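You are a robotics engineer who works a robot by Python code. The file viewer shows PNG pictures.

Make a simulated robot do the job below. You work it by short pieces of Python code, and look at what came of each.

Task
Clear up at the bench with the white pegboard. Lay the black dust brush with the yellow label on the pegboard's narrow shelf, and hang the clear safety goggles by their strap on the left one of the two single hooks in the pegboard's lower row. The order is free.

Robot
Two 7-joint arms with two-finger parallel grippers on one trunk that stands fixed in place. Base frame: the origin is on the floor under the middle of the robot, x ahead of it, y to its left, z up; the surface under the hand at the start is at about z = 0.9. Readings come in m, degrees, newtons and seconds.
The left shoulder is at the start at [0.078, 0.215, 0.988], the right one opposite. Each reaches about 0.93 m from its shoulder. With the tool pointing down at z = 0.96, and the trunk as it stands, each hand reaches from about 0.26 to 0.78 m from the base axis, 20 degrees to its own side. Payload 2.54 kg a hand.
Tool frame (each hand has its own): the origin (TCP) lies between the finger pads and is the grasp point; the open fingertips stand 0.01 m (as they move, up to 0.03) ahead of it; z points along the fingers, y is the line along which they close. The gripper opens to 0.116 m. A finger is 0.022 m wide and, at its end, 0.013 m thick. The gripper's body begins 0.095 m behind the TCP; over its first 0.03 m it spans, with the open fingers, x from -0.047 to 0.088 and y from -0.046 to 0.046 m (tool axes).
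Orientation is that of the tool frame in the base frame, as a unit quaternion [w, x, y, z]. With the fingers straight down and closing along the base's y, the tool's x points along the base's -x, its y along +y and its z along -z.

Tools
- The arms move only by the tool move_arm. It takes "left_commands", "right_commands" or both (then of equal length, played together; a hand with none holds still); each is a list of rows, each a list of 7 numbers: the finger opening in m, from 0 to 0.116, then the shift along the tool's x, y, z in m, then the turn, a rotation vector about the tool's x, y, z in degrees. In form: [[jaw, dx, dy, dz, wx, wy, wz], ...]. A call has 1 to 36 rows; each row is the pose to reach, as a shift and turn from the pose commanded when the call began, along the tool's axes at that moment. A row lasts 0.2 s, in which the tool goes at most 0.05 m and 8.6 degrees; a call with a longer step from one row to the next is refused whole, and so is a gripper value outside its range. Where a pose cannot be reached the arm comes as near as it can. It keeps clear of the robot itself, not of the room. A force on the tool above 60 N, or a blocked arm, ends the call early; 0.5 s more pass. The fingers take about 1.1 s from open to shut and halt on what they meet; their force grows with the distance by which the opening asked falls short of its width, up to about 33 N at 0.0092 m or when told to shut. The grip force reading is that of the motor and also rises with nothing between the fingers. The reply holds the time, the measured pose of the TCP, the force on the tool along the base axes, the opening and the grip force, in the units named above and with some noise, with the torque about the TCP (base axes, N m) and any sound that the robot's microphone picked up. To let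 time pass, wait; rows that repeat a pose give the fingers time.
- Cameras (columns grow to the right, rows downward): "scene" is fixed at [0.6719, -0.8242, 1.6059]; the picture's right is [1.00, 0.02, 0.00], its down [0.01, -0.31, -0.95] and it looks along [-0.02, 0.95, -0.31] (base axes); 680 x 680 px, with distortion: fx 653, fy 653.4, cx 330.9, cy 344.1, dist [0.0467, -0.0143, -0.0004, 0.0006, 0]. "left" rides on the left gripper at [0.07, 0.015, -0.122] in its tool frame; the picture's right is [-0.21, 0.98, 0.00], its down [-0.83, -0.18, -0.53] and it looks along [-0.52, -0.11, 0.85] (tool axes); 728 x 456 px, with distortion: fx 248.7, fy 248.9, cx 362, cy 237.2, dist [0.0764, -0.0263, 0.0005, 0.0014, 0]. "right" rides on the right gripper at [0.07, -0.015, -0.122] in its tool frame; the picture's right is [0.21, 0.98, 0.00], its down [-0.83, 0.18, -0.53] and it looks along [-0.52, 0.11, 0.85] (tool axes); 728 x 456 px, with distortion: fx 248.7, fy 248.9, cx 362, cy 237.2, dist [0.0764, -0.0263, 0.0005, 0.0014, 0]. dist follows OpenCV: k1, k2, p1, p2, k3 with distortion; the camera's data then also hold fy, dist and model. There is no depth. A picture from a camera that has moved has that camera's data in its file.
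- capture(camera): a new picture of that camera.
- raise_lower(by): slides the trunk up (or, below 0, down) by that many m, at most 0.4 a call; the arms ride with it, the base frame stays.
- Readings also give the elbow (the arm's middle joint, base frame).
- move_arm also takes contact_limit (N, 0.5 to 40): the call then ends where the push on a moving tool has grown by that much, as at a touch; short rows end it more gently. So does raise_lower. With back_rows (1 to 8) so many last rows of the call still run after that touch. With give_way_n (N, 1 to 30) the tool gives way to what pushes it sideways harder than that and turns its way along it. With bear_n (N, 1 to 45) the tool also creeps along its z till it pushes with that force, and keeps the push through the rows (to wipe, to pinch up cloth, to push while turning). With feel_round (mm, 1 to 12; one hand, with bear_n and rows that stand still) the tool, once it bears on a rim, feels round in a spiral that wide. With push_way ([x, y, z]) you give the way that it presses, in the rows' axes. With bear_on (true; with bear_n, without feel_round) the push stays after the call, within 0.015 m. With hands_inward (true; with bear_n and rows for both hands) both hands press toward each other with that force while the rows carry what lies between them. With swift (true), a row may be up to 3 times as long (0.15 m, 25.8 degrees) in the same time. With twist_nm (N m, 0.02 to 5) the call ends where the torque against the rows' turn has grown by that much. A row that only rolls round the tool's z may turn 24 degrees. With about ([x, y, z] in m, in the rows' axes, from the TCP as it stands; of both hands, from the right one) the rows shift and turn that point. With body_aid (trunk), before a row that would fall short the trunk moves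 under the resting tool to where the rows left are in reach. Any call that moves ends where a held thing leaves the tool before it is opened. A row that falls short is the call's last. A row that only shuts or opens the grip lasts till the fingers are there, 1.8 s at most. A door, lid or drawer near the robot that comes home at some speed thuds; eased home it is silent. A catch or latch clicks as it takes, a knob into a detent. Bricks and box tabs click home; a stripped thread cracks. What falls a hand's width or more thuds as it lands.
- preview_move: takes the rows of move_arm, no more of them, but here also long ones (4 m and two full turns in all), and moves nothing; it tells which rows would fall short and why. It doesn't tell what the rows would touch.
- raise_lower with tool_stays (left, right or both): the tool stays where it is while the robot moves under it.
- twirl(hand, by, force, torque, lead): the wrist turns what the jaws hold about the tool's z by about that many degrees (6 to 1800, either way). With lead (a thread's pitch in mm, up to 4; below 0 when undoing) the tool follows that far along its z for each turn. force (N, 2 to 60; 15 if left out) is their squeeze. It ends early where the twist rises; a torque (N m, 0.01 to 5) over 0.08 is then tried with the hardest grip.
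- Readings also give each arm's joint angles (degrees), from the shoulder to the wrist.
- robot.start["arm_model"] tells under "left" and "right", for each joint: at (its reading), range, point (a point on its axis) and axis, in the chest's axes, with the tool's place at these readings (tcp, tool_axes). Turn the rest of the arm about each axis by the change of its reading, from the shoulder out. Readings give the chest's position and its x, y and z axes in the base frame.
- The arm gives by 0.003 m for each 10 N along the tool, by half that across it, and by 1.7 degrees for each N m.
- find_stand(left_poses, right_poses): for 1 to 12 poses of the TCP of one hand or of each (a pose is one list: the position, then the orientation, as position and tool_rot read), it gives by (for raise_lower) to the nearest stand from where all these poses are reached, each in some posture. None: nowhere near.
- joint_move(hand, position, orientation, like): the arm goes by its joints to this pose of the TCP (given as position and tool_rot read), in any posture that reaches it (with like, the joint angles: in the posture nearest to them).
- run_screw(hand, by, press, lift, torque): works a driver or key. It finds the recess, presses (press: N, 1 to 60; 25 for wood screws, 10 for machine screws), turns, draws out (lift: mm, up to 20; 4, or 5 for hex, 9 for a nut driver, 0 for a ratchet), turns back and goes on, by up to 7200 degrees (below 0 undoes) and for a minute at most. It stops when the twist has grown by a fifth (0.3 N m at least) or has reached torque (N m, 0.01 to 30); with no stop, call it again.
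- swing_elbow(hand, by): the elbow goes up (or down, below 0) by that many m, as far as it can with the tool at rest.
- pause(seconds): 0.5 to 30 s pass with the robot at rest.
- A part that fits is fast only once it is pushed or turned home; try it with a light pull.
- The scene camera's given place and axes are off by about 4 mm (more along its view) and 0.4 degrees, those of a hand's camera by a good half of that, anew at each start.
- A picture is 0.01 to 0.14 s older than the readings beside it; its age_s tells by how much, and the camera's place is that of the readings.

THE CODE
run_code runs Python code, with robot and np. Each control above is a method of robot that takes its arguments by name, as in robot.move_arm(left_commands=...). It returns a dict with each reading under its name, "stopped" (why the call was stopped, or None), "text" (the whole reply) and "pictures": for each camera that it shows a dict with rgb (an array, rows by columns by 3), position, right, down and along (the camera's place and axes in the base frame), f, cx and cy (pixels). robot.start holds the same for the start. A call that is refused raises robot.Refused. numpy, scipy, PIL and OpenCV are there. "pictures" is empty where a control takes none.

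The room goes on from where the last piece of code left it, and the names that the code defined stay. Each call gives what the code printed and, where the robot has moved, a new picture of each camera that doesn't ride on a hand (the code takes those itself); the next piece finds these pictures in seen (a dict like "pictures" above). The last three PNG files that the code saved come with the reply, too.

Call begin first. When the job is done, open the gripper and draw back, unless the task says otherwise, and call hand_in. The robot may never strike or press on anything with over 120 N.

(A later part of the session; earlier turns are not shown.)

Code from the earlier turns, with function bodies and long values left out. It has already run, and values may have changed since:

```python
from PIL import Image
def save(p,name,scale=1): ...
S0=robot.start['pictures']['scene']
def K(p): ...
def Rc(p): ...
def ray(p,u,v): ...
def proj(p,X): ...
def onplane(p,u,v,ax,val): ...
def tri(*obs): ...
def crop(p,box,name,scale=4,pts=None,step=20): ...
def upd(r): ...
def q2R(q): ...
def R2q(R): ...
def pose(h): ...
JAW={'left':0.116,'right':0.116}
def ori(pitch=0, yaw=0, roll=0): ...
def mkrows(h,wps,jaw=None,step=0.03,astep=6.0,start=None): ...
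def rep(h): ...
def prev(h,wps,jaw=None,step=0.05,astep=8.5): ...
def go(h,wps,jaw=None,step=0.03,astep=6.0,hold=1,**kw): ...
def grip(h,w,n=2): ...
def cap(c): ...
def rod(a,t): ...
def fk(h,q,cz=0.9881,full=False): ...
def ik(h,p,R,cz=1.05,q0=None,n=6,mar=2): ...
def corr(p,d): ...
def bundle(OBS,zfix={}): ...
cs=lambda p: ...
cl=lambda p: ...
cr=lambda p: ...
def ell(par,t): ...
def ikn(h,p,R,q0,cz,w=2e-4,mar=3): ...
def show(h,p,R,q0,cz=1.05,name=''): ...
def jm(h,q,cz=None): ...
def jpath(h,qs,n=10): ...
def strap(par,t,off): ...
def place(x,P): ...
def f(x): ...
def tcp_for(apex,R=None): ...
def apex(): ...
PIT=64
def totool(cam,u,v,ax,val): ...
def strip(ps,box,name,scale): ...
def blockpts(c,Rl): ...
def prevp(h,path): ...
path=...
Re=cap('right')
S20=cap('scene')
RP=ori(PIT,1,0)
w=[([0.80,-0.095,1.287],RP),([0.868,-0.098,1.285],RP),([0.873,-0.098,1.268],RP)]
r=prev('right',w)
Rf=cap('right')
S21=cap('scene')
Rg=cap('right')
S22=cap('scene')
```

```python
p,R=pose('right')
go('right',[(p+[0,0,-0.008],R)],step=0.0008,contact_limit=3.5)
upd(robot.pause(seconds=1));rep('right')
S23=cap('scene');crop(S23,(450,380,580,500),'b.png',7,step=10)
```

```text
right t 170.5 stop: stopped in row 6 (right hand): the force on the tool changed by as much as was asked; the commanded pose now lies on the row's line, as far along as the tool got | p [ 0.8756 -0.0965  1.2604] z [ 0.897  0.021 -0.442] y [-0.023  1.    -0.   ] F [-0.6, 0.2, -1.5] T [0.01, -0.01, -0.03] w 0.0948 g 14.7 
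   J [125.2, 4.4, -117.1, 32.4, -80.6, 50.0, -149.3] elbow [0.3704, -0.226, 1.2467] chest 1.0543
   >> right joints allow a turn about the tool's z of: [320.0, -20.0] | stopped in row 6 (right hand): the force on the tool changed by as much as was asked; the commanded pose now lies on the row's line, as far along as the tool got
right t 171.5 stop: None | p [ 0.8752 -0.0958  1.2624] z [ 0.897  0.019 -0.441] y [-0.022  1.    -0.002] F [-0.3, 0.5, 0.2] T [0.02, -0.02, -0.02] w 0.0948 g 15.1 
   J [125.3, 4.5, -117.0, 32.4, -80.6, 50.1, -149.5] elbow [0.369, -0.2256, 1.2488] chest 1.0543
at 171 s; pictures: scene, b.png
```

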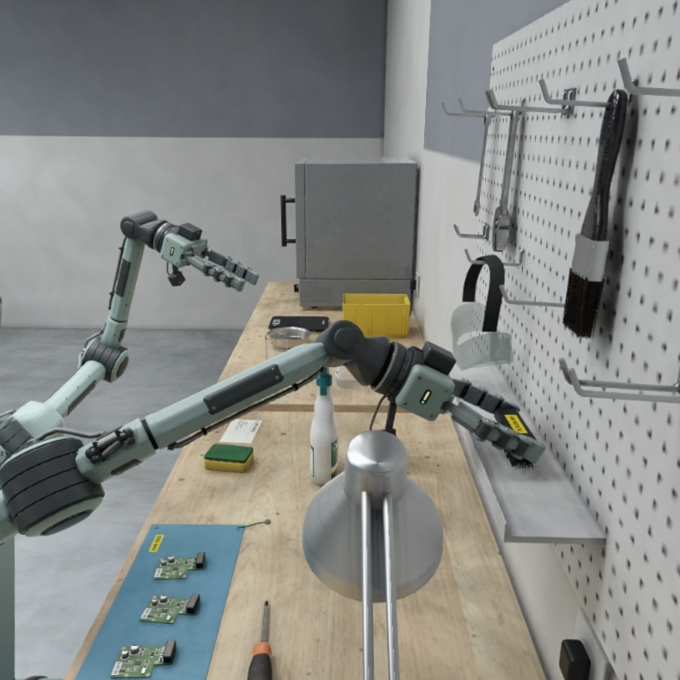

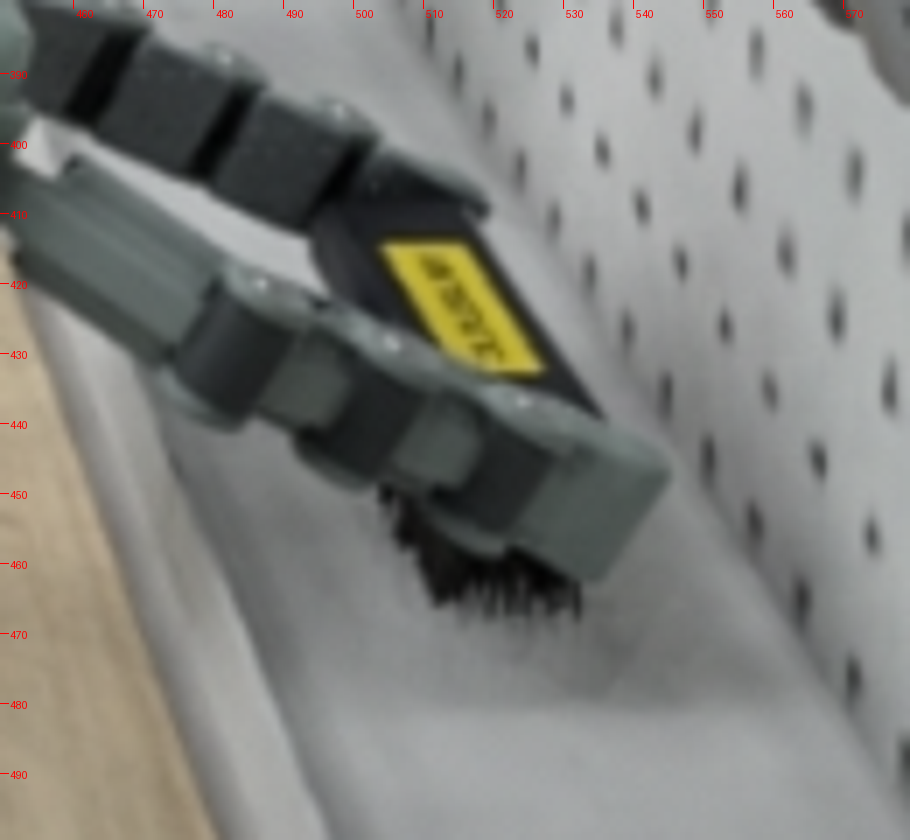

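```python
p,R=pose('right')
go('right',[(p+[0,0,-0.0015],R)],step=0.0008,hold=3)
rows=[[w,0,0,0,0,0,0] for w in (0.094,0.098,0.103,0.109,0.116,0.116)]
JAW['right']=0.116;upd(robot.move_arm(right_commands=rows));rep('right')
upd(robot.pause(seconds=1))
Rg=cap('right');S22=cap('scene')
Image.fromarray(Rg['rgb']).rotate(180).crop((200,150,560,380)).resize((1260,805),Image.LANCZOS).save('a.png')
crop(S22,(450,380,580,500),'b.png',7,step=10)
```

```text
right t 172.5 stop: None | p [ 0.8758 -0.0972  1.2619] z [ 0.897  0.018 -0.441] y [-0.021  1.    -0.001] F [-0.5, -0.5, -0.6] T [0.01, 0.0, 0.02] w 0.0948 g 15.3 
   J [125.3, 4.6, -117.1, 32.7, -80.7, 50.0, -149.2] elbow [0.369, -0.2256, 1.2488] chest 1.0543
   >> right joints allow a turn about the tool's z of: [320.0, -20.0]
right t 174.5 stop: None | p [ 0.8757 -0.0971  1.262 ] z [ 0.897  0.018 -0.441] y [-0.021  1.    -0.001] F [-0.3, -0.7, -0.6] T [-0.01, -0.03, 0.03] w 0.1157 g 0.1 
   J [125.3, 4.6, -117.1, 32.7, -80.7, 50.0, -149.2] elbow [0.369, -0.2256, 1.2488] chest 1.0543
   >> right joints allow a turn about the tool's z of: [320.0, -20.0]
at 176 s; pictures: scene, a.png, b.png
```

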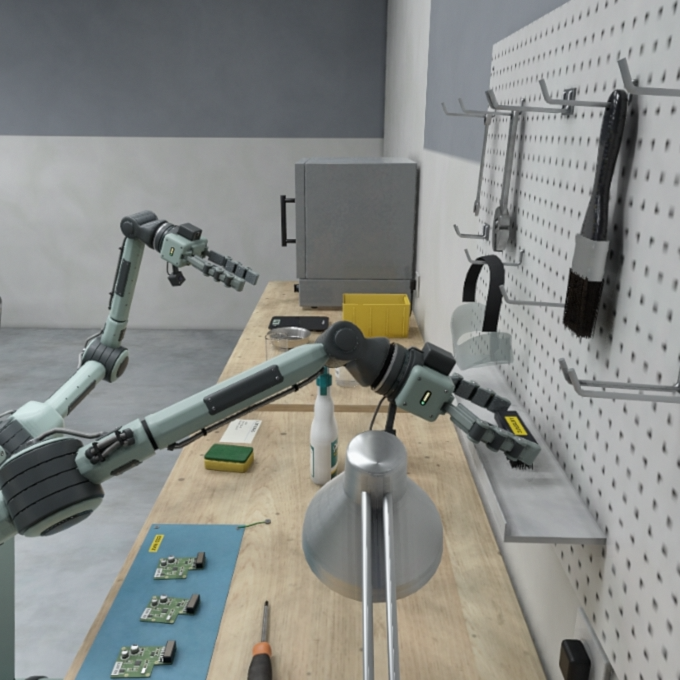

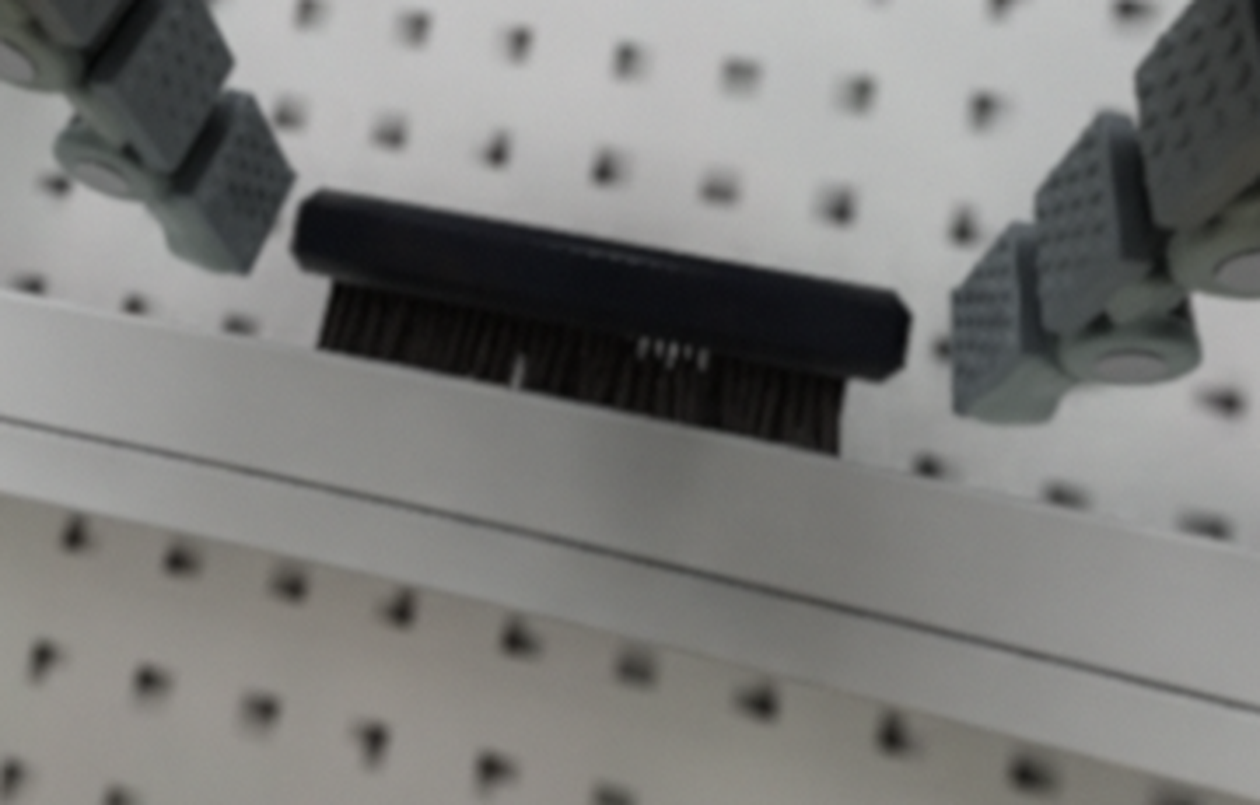

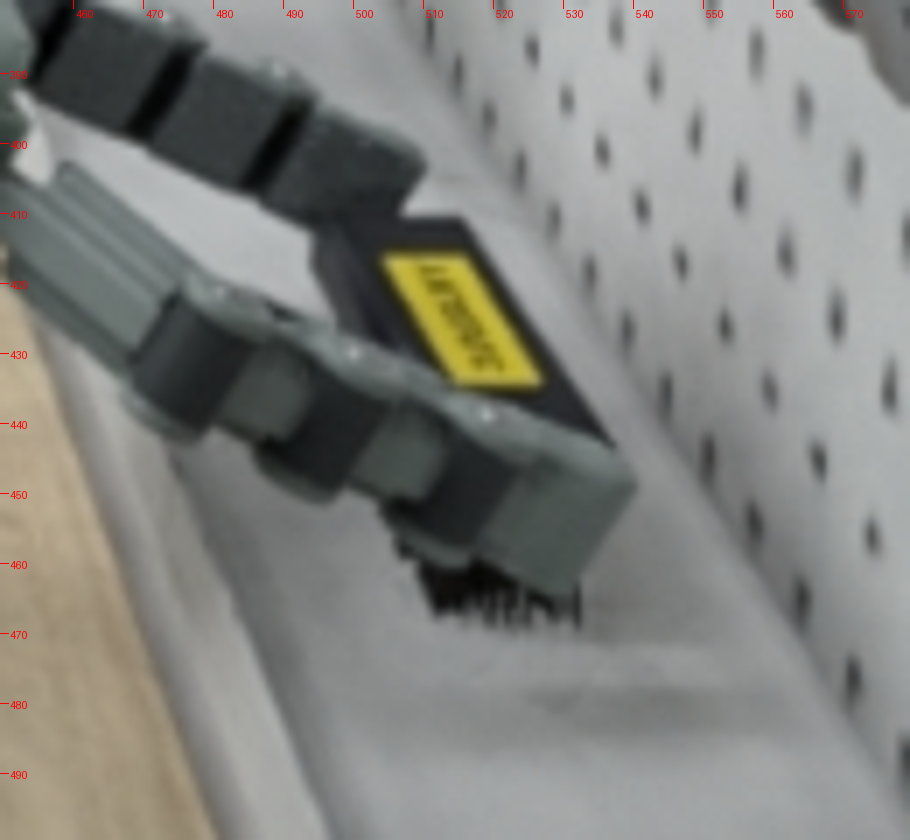

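```python
p,R=pose('right');z=R.apply([0,0,1])
go('right',[(p-0.03*z,R),(p-0.06*z+[-0.01,0,-0.005],R)],step=0.008)
go('right',[([0.72,-0.07,1.29],ori(PIT,8,0)),([0.60,-0.04,1.28],ori(PIT,22,0))],step=0.02)
grip('left',0.116,2)
upd(robot.pause(seconds=3))
SF=cap('scene');LF=cap('left');RF=cap('right')
Image.fromarray(LF['rgb']).rotate(180).resize((1456,912),Image.LANCZOS).save('a.png')
crop(SF,(420,200,620,560),'b.png',3)
o=Image.new('RGB',(1360,680));o.paste(Image.fromarray(S0['rgb']),(0,0));o.paste(Image.fromarray(SF['rgb']),(680,0));o.save('c.png')
```

```text
right t 178.0 stop: None | p [ 0.8104 -0.0985  1.2819] z [ 0.898  0.019 -0.44 ] y [-0.022  1.    -0.002] F [0.1, 0.4, 0.0] T [-0.02, -0.02, 0.04] w 0.1157 g 0.1 
   J [135.9, 13.8, -119.7, 55.9, -85.2, 51.5, -135.7] elbow [0.3221, -0.2836, 1.2912] chest 1.0543
   >> right joints allow a turn about the tool's z of: [310.0, -30.0]
right t 181.1 stop: None | p [ 0.6006 -0.0387  1.2807] z [ 0.834  0.337 -0.437] y [-0.375  0.927 -0.001] F [-0.4, 0.1, 0.5] T [-0.01, 0.01, -0.01] w 0.1157 g 0.1 
   J [152.5, 34.3, -112.7, 99.9, -83.8, 50.1, -129.0] elbow [0.2242, -0.396, 1.3155] chest 1.054
   >> right joints allow a turn about the tool's z of: [310.0, -40.0]
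left t 183.2 stop: None | p [0.4621 0.4221 1.3353] z [ 0.869 -0.32  -0.377] y [ 0.344  0.939 -0.004] F [-0.6, 0.2, 1.0] T [-0.03, 0.02, 0.01] w 0.1162 g 0.0 
   J [126.5, 79.5, -58.2, 94.5, 103.0, -88.1, 5.8] elbow [0.134, 0.5547, 1.1087] chest 1.054
   >> left joints allow a turn about the tool's z of: [170.0, -160.0]
at 186 s; pictures: scene, a.png, b.png, c.png
```

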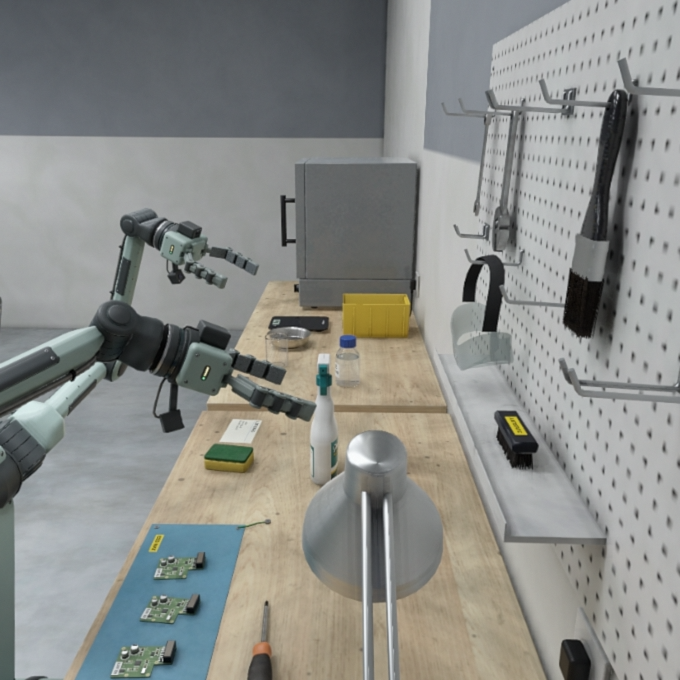

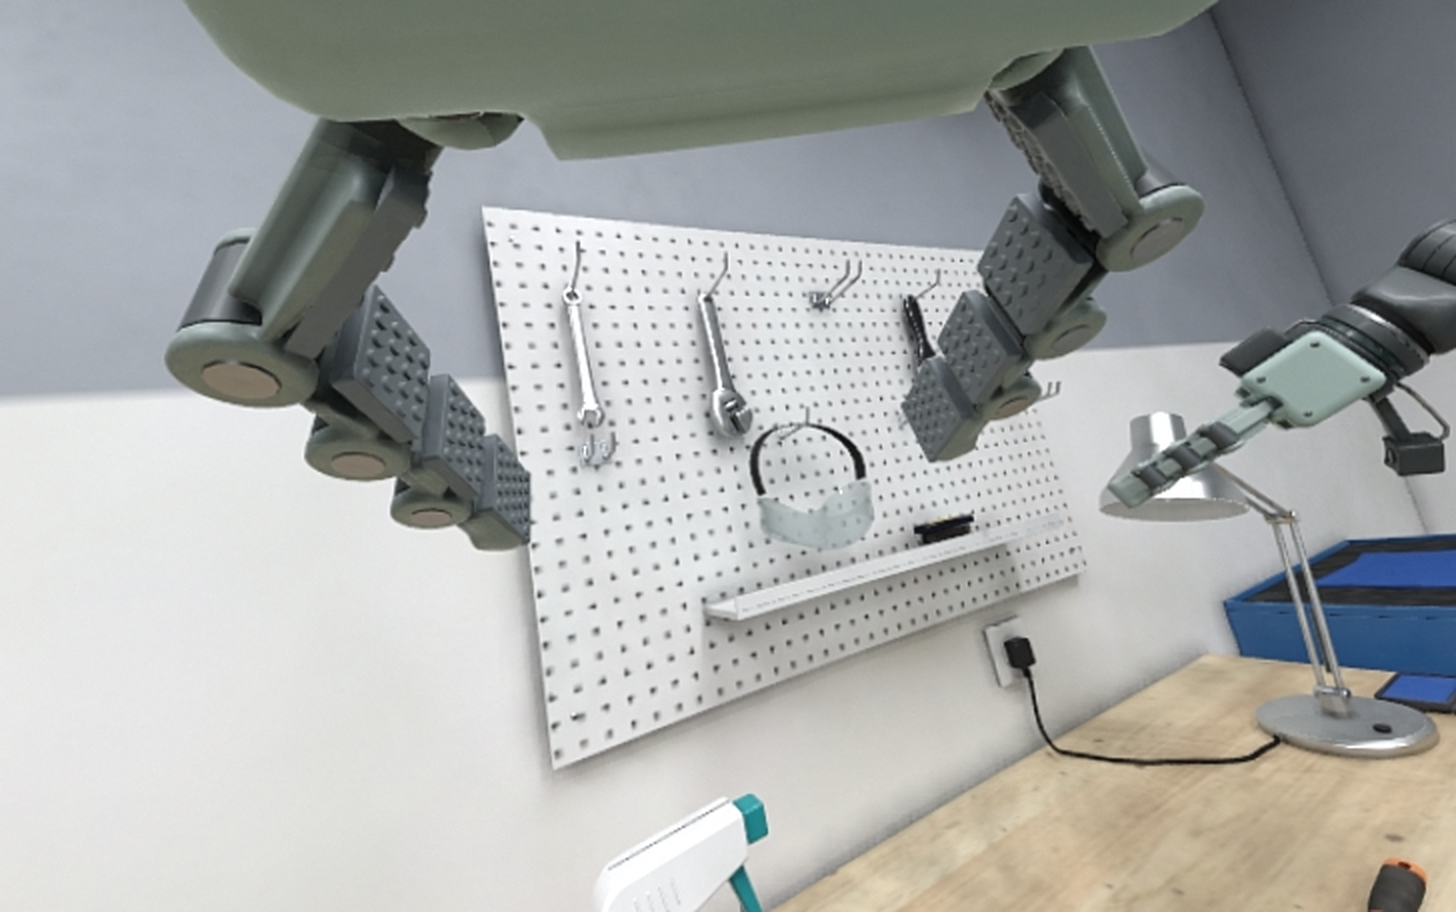

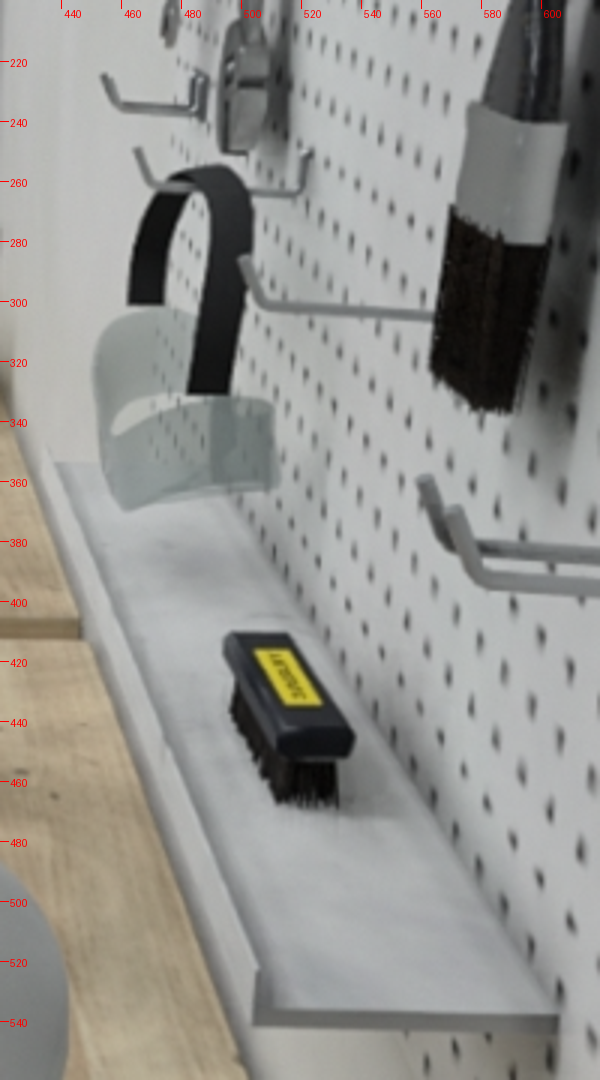

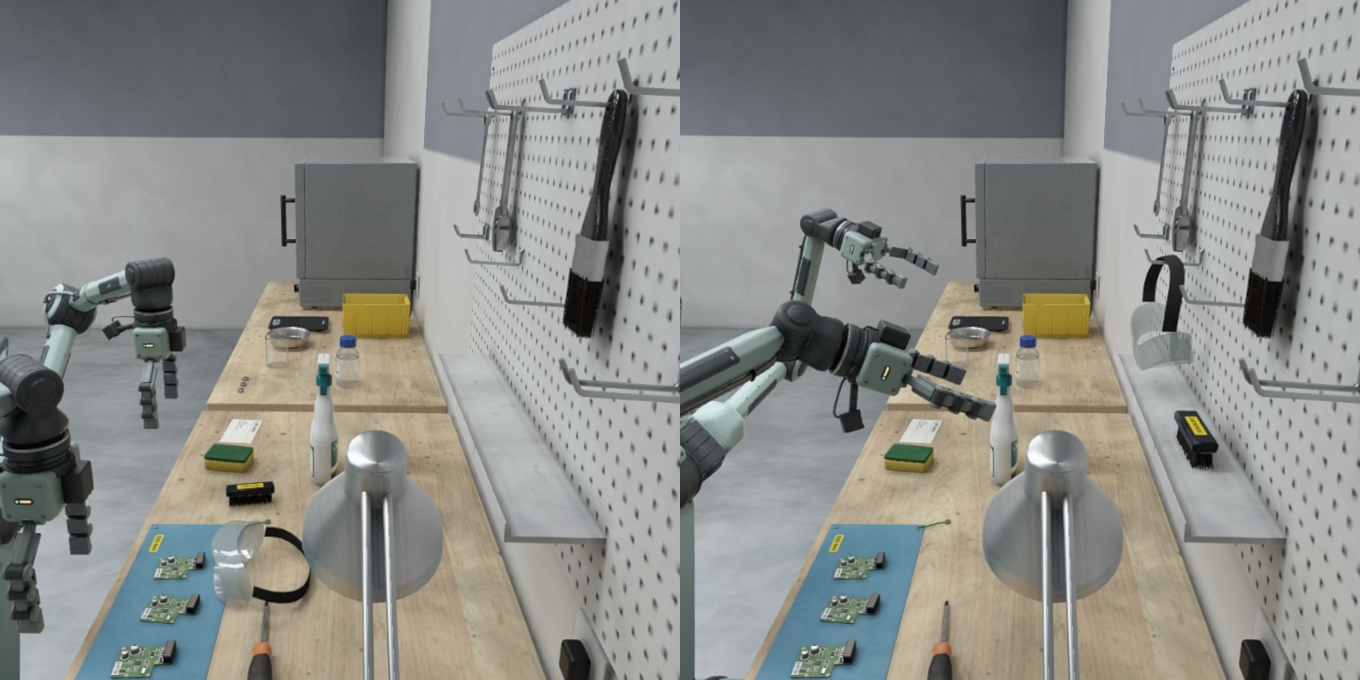

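Request:
hand_in()

```text
Handed in.
```

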